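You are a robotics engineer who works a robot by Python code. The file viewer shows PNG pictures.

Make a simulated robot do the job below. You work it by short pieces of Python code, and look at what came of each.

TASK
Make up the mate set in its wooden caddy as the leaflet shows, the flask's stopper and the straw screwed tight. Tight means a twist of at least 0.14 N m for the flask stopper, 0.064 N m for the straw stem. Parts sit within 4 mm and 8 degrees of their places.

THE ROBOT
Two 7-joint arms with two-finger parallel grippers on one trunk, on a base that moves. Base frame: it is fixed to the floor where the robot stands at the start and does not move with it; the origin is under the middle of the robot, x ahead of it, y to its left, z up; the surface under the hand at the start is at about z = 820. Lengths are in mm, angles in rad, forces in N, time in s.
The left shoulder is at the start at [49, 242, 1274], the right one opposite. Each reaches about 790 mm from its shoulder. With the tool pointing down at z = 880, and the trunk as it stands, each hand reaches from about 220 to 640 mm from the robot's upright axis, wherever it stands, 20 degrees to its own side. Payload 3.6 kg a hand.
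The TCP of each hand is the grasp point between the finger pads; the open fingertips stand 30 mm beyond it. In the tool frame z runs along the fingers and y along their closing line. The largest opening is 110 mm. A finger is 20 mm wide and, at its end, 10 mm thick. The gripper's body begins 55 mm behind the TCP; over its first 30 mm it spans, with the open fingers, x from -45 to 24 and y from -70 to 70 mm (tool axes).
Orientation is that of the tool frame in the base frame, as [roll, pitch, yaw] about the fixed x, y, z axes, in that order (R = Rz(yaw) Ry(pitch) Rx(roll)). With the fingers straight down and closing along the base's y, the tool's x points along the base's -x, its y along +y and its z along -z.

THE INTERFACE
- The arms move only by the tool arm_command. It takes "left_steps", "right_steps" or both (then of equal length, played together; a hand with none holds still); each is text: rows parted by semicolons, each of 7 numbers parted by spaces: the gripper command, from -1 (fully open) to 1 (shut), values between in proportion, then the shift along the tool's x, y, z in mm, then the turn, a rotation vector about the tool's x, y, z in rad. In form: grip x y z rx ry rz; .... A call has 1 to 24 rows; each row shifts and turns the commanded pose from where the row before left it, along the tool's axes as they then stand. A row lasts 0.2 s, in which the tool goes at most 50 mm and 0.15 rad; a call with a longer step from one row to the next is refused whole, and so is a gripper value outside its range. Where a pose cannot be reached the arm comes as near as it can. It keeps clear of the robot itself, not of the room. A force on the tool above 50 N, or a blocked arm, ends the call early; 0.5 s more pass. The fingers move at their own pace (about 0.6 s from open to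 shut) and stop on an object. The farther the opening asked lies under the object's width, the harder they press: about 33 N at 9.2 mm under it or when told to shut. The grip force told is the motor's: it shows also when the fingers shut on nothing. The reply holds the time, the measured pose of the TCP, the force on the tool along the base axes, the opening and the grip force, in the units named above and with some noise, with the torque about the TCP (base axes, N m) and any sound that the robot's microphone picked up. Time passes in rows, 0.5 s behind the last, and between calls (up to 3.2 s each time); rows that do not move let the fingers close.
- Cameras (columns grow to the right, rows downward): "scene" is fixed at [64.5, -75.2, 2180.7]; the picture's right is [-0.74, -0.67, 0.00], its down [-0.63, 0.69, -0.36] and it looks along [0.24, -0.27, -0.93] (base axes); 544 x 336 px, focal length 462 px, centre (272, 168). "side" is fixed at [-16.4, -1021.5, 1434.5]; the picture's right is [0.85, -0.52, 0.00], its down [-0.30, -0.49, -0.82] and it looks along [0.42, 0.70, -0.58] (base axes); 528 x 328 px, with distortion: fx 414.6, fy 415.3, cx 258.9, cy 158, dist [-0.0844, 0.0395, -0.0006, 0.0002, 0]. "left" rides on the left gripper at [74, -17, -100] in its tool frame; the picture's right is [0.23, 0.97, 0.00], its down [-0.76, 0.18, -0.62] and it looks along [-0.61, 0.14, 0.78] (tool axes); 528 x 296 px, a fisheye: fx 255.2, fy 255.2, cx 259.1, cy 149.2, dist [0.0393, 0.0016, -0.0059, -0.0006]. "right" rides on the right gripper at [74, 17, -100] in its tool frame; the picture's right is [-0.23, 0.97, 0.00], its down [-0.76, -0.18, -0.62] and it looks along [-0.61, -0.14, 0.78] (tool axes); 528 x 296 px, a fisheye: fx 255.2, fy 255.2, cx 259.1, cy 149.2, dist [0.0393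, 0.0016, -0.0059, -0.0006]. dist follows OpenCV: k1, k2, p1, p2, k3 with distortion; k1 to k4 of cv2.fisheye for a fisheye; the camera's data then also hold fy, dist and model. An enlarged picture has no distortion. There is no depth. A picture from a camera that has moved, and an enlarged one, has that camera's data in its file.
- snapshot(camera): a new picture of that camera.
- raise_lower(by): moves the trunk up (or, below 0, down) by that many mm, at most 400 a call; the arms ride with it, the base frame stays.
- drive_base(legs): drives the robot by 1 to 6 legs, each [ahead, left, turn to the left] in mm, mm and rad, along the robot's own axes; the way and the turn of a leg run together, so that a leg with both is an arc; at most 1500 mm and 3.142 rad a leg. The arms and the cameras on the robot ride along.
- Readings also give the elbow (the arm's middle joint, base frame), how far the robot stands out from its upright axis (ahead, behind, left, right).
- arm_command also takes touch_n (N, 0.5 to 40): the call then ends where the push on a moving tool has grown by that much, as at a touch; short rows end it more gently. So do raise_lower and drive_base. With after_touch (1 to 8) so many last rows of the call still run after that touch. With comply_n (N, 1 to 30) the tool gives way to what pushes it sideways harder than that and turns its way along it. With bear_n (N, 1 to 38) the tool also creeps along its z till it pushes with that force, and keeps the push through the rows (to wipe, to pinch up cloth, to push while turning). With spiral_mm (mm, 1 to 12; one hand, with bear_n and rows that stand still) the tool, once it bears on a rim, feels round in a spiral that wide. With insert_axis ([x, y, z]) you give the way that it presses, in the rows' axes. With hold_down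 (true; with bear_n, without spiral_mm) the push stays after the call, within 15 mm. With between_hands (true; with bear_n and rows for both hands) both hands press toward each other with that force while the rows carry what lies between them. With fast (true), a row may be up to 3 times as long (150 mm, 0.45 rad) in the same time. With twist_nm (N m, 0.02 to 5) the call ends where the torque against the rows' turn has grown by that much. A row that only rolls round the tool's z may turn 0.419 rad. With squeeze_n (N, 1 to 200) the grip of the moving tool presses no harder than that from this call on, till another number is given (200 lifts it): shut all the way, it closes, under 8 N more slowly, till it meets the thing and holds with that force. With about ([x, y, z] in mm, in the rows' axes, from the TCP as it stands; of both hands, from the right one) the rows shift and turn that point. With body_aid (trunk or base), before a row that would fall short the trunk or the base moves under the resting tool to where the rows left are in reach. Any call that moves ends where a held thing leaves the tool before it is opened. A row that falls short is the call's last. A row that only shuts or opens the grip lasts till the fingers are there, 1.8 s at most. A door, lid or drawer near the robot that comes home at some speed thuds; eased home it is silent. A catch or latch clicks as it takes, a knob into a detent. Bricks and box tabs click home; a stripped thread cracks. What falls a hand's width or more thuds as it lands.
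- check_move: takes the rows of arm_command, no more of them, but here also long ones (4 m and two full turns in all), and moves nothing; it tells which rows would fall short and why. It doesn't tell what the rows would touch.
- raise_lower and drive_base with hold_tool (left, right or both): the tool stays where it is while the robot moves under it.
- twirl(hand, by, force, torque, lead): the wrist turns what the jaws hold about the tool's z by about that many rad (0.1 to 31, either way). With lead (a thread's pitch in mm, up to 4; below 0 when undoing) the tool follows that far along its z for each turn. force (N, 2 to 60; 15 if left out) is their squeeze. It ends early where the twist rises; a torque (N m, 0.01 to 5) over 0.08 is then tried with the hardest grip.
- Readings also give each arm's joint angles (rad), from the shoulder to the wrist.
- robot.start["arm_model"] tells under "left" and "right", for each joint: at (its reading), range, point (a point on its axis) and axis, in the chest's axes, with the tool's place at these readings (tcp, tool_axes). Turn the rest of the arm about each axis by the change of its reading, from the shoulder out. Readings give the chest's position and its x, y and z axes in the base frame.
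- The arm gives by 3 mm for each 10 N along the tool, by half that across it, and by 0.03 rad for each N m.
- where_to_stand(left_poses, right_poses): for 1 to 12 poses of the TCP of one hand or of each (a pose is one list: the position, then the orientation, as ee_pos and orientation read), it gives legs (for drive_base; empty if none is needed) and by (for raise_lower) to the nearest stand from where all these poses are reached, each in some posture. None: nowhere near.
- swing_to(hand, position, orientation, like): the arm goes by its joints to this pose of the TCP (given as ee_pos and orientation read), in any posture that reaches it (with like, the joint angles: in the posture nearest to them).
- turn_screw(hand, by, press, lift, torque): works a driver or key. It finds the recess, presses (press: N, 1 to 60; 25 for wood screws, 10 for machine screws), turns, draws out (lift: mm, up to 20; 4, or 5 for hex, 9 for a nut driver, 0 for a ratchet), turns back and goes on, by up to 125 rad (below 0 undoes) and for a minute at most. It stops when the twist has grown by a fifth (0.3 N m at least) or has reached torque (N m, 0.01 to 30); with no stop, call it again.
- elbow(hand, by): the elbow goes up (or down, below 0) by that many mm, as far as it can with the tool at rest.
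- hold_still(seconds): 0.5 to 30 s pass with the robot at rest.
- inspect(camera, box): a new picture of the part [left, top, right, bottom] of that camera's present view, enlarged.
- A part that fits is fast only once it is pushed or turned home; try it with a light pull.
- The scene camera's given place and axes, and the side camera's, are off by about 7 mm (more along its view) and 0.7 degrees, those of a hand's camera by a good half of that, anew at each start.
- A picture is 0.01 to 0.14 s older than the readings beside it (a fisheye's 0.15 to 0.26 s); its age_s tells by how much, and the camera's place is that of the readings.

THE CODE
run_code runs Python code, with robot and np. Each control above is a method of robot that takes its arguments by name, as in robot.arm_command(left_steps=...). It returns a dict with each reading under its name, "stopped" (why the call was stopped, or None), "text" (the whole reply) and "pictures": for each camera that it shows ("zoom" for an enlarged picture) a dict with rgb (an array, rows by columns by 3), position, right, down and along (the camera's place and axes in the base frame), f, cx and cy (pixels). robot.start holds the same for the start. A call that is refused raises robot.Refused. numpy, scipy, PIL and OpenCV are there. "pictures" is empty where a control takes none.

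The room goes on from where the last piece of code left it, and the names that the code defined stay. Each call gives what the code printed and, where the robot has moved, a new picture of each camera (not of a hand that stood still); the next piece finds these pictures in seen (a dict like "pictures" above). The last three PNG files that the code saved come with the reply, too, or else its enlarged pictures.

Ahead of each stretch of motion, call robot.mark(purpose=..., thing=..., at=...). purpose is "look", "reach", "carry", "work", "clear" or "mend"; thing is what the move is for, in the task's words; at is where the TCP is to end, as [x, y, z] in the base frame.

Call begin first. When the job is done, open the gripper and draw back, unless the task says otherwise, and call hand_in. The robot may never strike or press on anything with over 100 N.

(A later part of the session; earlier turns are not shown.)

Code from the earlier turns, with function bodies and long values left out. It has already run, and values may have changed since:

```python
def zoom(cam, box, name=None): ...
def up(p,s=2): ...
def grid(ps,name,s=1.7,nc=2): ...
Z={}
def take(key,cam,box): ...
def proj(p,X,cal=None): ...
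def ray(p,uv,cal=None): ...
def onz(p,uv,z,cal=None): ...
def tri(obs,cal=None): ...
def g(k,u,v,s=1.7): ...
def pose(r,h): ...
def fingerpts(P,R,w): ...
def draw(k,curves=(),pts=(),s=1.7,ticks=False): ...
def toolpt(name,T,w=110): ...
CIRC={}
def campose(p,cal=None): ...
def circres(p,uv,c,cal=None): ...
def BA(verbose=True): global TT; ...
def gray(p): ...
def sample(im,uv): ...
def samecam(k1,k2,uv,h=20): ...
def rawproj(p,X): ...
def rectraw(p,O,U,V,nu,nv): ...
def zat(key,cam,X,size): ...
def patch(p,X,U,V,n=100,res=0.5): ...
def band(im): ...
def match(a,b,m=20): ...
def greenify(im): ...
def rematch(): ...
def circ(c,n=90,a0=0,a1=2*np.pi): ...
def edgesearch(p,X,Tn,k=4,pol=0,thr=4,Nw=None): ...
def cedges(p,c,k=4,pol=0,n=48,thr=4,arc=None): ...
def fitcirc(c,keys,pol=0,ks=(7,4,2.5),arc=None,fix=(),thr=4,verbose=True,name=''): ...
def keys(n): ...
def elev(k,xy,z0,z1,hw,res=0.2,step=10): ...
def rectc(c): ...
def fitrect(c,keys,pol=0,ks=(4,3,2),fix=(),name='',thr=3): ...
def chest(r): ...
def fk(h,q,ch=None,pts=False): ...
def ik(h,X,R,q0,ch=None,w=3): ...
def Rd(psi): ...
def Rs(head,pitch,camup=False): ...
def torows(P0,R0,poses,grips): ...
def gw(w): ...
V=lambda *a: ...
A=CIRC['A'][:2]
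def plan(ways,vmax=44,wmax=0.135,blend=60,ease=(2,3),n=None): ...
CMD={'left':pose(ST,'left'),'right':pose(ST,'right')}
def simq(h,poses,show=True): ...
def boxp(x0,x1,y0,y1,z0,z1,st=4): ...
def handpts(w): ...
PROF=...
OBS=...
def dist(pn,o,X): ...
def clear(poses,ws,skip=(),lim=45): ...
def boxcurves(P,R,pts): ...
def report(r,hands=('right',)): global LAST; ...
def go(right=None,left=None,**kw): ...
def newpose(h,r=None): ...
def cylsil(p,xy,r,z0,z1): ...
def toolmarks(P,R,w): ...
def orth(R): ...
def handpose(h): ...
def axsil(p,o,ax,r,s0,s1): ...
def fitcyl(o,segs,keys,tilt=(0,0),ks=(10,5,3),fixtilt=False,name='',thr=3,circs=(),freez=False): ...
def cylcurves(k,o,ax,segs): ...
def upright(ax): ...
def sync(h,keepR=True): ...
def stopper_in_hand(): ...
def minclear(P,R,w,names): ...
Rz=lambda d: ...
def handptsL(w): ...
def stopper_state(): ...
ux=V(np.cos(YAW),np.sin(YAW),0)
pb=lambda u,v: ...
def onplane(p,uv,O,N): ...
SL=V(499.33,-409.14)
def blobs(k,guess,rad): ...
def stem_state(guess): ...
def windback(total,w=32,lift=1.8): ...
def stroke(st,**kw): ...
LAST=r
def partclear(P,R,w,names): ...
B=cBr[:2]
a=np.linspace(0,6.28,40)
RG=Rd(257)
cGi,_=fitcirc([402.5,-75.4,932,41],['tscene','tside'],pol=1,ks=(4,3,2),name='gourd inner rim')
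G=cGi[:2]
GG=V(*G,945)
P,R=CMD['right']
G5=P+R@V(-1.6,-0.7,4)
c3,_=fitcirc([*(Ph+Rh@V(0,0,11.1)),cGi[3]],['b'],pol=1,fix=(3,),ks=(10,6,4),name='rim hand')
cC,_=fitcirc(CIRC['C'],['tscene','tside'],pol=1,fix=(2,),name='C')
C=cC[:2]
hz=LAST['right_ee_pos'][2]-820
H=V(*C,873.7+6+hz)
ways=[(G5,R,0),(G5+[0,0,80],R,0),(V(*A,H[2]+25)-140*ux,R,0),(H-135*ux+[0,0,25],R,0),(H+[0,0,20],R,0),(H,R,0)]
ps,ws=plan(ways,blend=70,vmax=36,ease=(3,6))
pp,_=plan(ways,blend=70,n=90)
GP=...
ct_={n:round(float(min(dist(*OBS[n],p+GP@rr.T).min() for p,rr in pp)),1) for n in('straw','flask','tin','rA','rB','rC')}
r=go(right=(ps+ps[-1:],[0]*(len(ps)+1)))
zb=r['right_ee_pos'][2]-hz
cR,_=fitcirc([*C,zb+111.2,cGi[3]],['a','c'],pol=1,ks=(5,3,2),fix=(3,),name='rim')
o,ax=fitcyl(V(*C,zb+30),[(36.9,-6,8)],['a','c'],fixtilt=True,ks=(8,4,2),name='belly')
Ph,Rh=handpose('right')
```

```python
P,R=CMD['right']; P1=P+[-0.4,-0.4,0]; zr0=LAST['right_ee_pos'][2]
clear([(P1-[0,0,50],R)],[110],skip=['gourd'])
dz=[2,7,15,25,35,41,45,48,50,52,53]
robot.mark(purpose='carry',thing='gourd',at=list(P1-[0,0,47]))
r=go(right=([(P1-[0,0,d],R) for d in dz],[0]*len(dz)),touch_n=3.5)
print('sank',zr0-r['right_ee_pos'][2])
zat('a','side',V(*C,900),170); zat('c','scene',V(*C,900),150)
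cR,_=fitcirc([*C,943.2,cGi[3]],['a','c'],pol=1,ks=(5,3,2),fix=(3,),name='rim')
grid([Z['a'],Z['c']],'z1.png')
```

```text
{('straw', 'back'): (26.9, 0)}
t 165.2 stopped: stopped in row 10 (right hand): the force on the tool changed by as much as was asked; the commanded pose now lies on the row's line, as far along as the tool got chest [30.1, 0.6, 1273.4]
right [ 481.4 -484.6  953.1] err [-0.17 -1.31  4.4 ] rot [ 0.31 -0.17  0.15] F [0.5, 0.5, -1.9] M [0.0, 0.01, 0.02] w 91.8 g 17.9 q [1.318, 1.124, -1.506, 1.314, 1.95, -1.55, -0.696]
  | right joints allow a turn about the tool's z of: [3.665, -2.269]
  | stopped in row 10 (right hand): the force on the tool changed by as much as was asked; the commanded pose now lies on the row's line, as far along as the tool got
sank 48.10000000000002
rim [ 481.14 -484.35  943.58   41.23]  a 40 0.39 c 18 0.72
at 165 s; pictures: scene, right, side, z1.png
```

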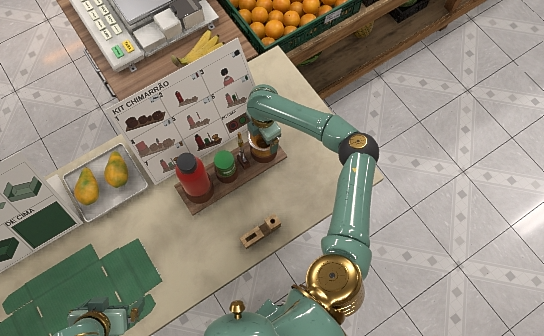

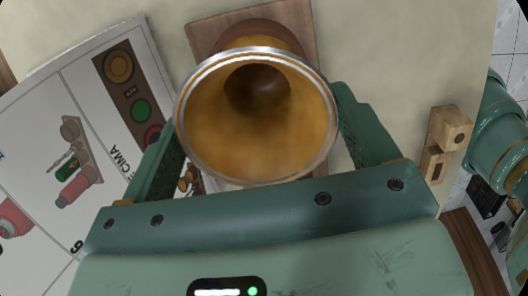

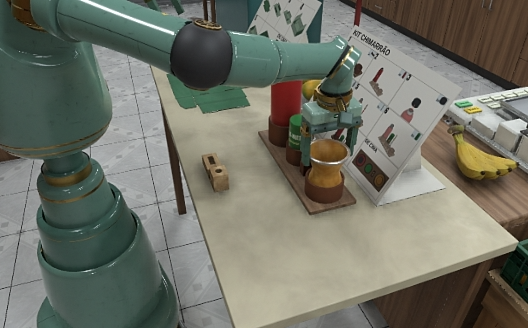

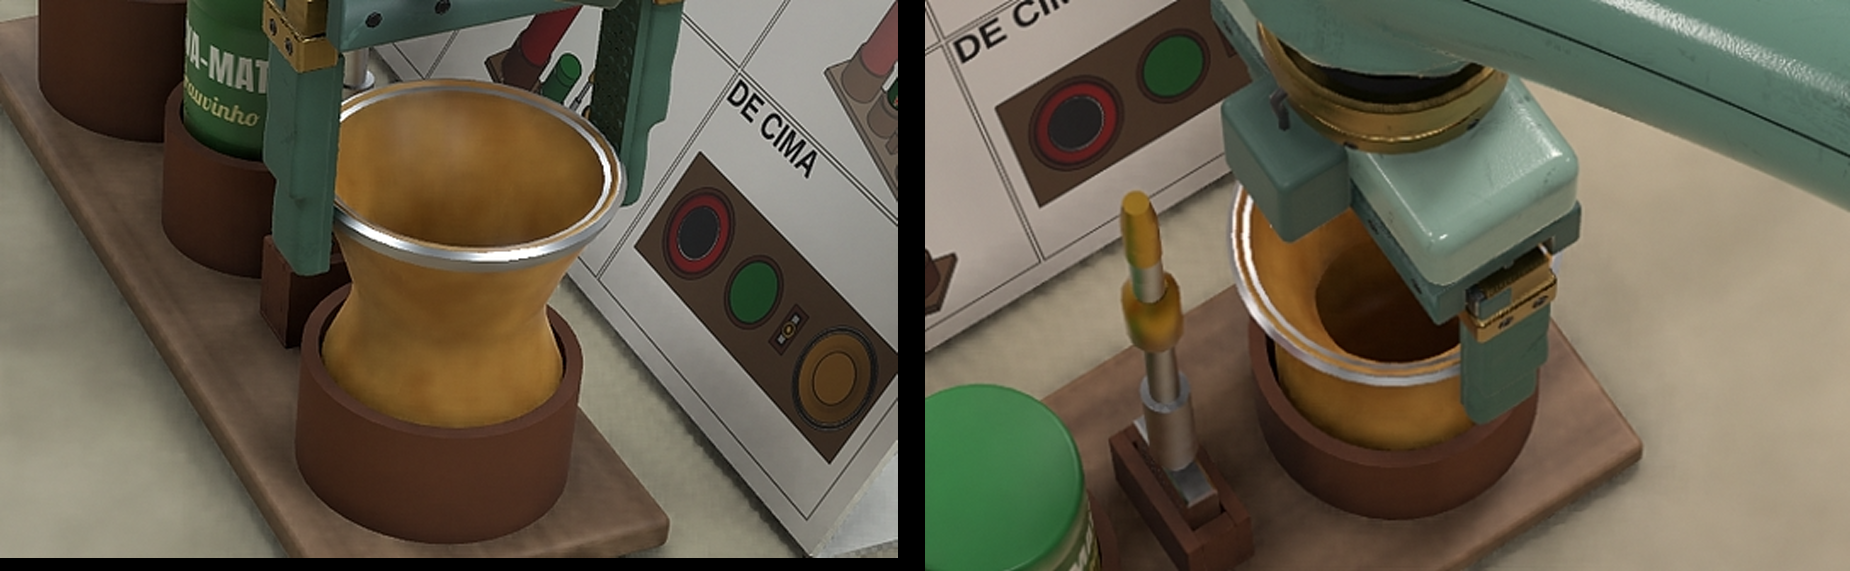

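```python
sync('right',False); P,R=CMD['right']; OBS['gourd']=('gourd',V(*C,832))
E=V(330,-455,1130)
ways=[(P,R,110),(P+[0,0,95],R,110),(E,R,110)]
ps,ws=plan(ways,blend=40,vmax=38,ease=(3,3)); clear(*plan(ways,blend=40,n=50))
robot.mark(purpose='clear',thing='gourd',at=list(E))
r=go(right=([(P,R)]+ps+ps[-1:],[110]*(len(ps)+2)))
report(r,['left'])
def two(X,size):
    for c in('scene','side'): zat('t'+c,c,X,size)
    return ['tscene','tside']
fitcirc([*C,943.2,cGi[3]],two(V(*C,930),130),pol=1,ks=(5,3,2),fix=(3,),name='gourd rim'); print('  ring',C,'z wanted 943.2')
fitcirc([*B,942.4,29.25],two(V(*B,930),120),arc=(95,265),fix=(3,),ks=(4,2),name='tin top'); print('  ring',B,'z wanted 942.4')
fitcirc([499.5,-409.2,1049.7,3.5],two(V(*SL,1040),60),ks=(5,3,2),fix=(3,),name='straw top'); print('  slot',SL)
fitcirc([536,-251.8,1069,25.53],two(V(*A,1060),80),arc=(95,265),fix=(3,),ks=(4,2),name='stopper top'); print('  ring',A)
zat('a','side',V(505,-380,940),330); zat('c','scene',V(505,-360,940),300); grid([Z['a'],Z['c']],'z1.png')
for c in('scene','side'): pass
```

```text
{('gourd', 'fing'): (7.9, 2), ('straw', 'back'): (28.7, 4)}
t 168.1 stopped: None chest [30.0, 0.5, 1273.4]
right [ 329.6 -454.9 1131.1] err [-0.4  0.1  1.1] rot [-0.16 -0.2   0.06] F [0.2, -0.2, -0.2] M [0.0, 0.0, -0.03] w 109.5 g 0.0 q [1.607, 1.627, -1.361, 2.082, 2.377, -2.112, -0.164]
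  | right joints allow a turn about the tool's z of: [3.142, -2.793]
t 168.1 stopped: None chest [30.0, 0.5, 1273.4]
left [ 380.9  106.4 1119.2] err [-4.1 -3.6 -0.8] rot [-0.05 -0.24  0.62] F [-0.2, -0.8, 0.0] M [-0.01, -0.03, 0.0] w 110.0 g 0.0 q [2.056, 0.78, -1.937, 2.358, 1.707, -1.189, 1.194]
  | right joints allow a turn about the tool's z of: [3.142, -2.793]
gourd rim [ 481.08 -483.87  943.54   41.23]  tscene 44 0.43 tside 40 0.24
  ring [ 481.97 -482.89] z wanted 943.2
tin top [ 513.38 -349.94  942.67   29.25]  tscene 22 0.57 tside 17 0.27
  ring [ 513.22 -349.75] z wanted 942.4
straw top [ 499.5  -409.1  1050.53    3.5 ]  tscene 47 0.39 tside 48 0.29
  slot [ 499.33 -409.14]
stopper top [ 535.98 -251.7  1067.45   25.53]  tscene 17 0.24 tside 6 0.38
  ring [ 535.65 -253.  ]
at 168 s; pictures: scene, right, side, z1.png
```

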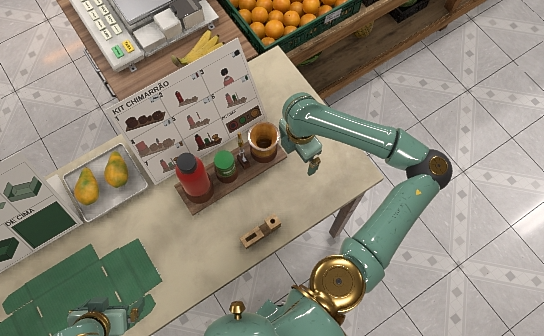

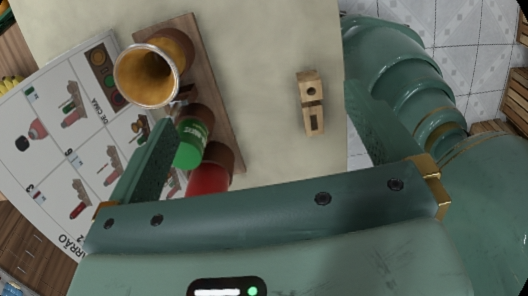

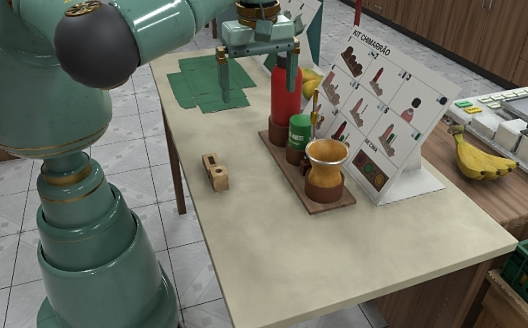

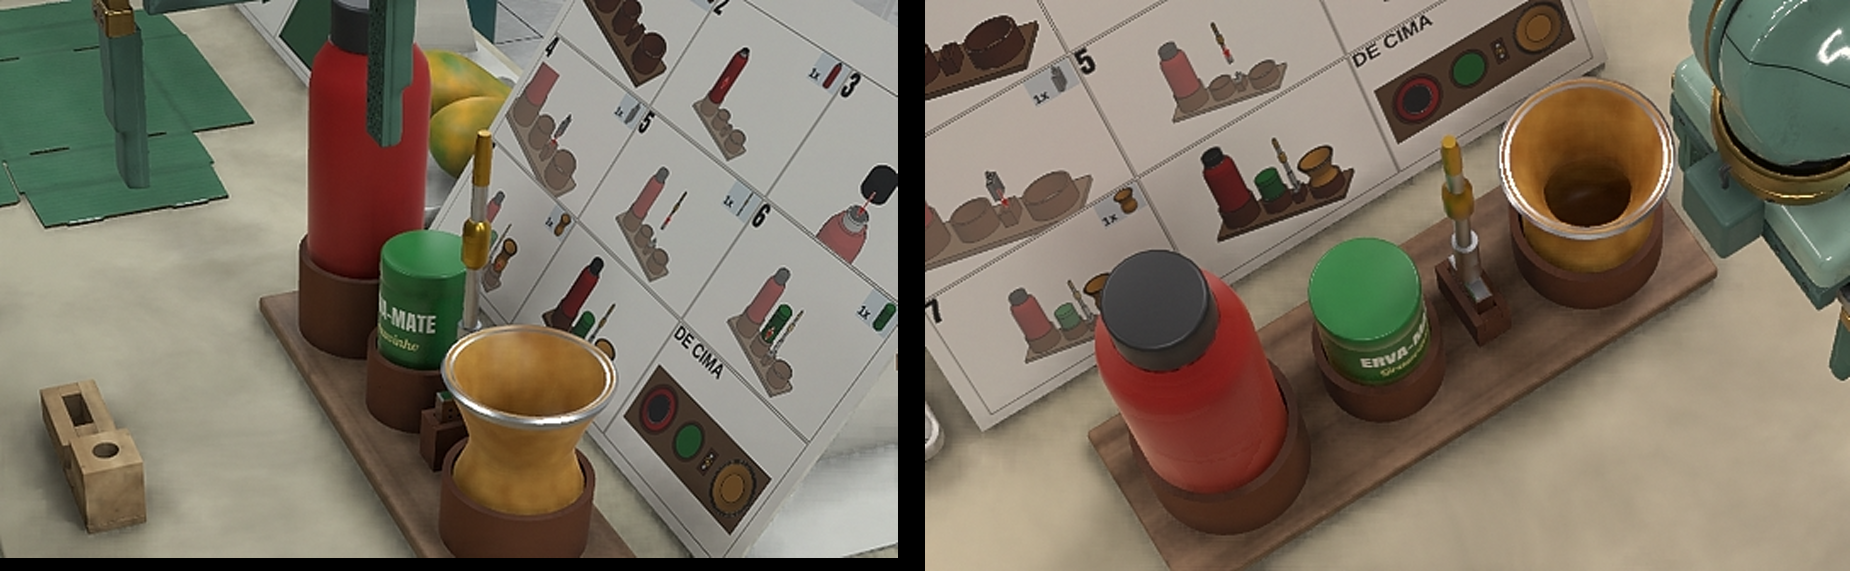

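Request:
hand_in()

```text
Handed in.
```

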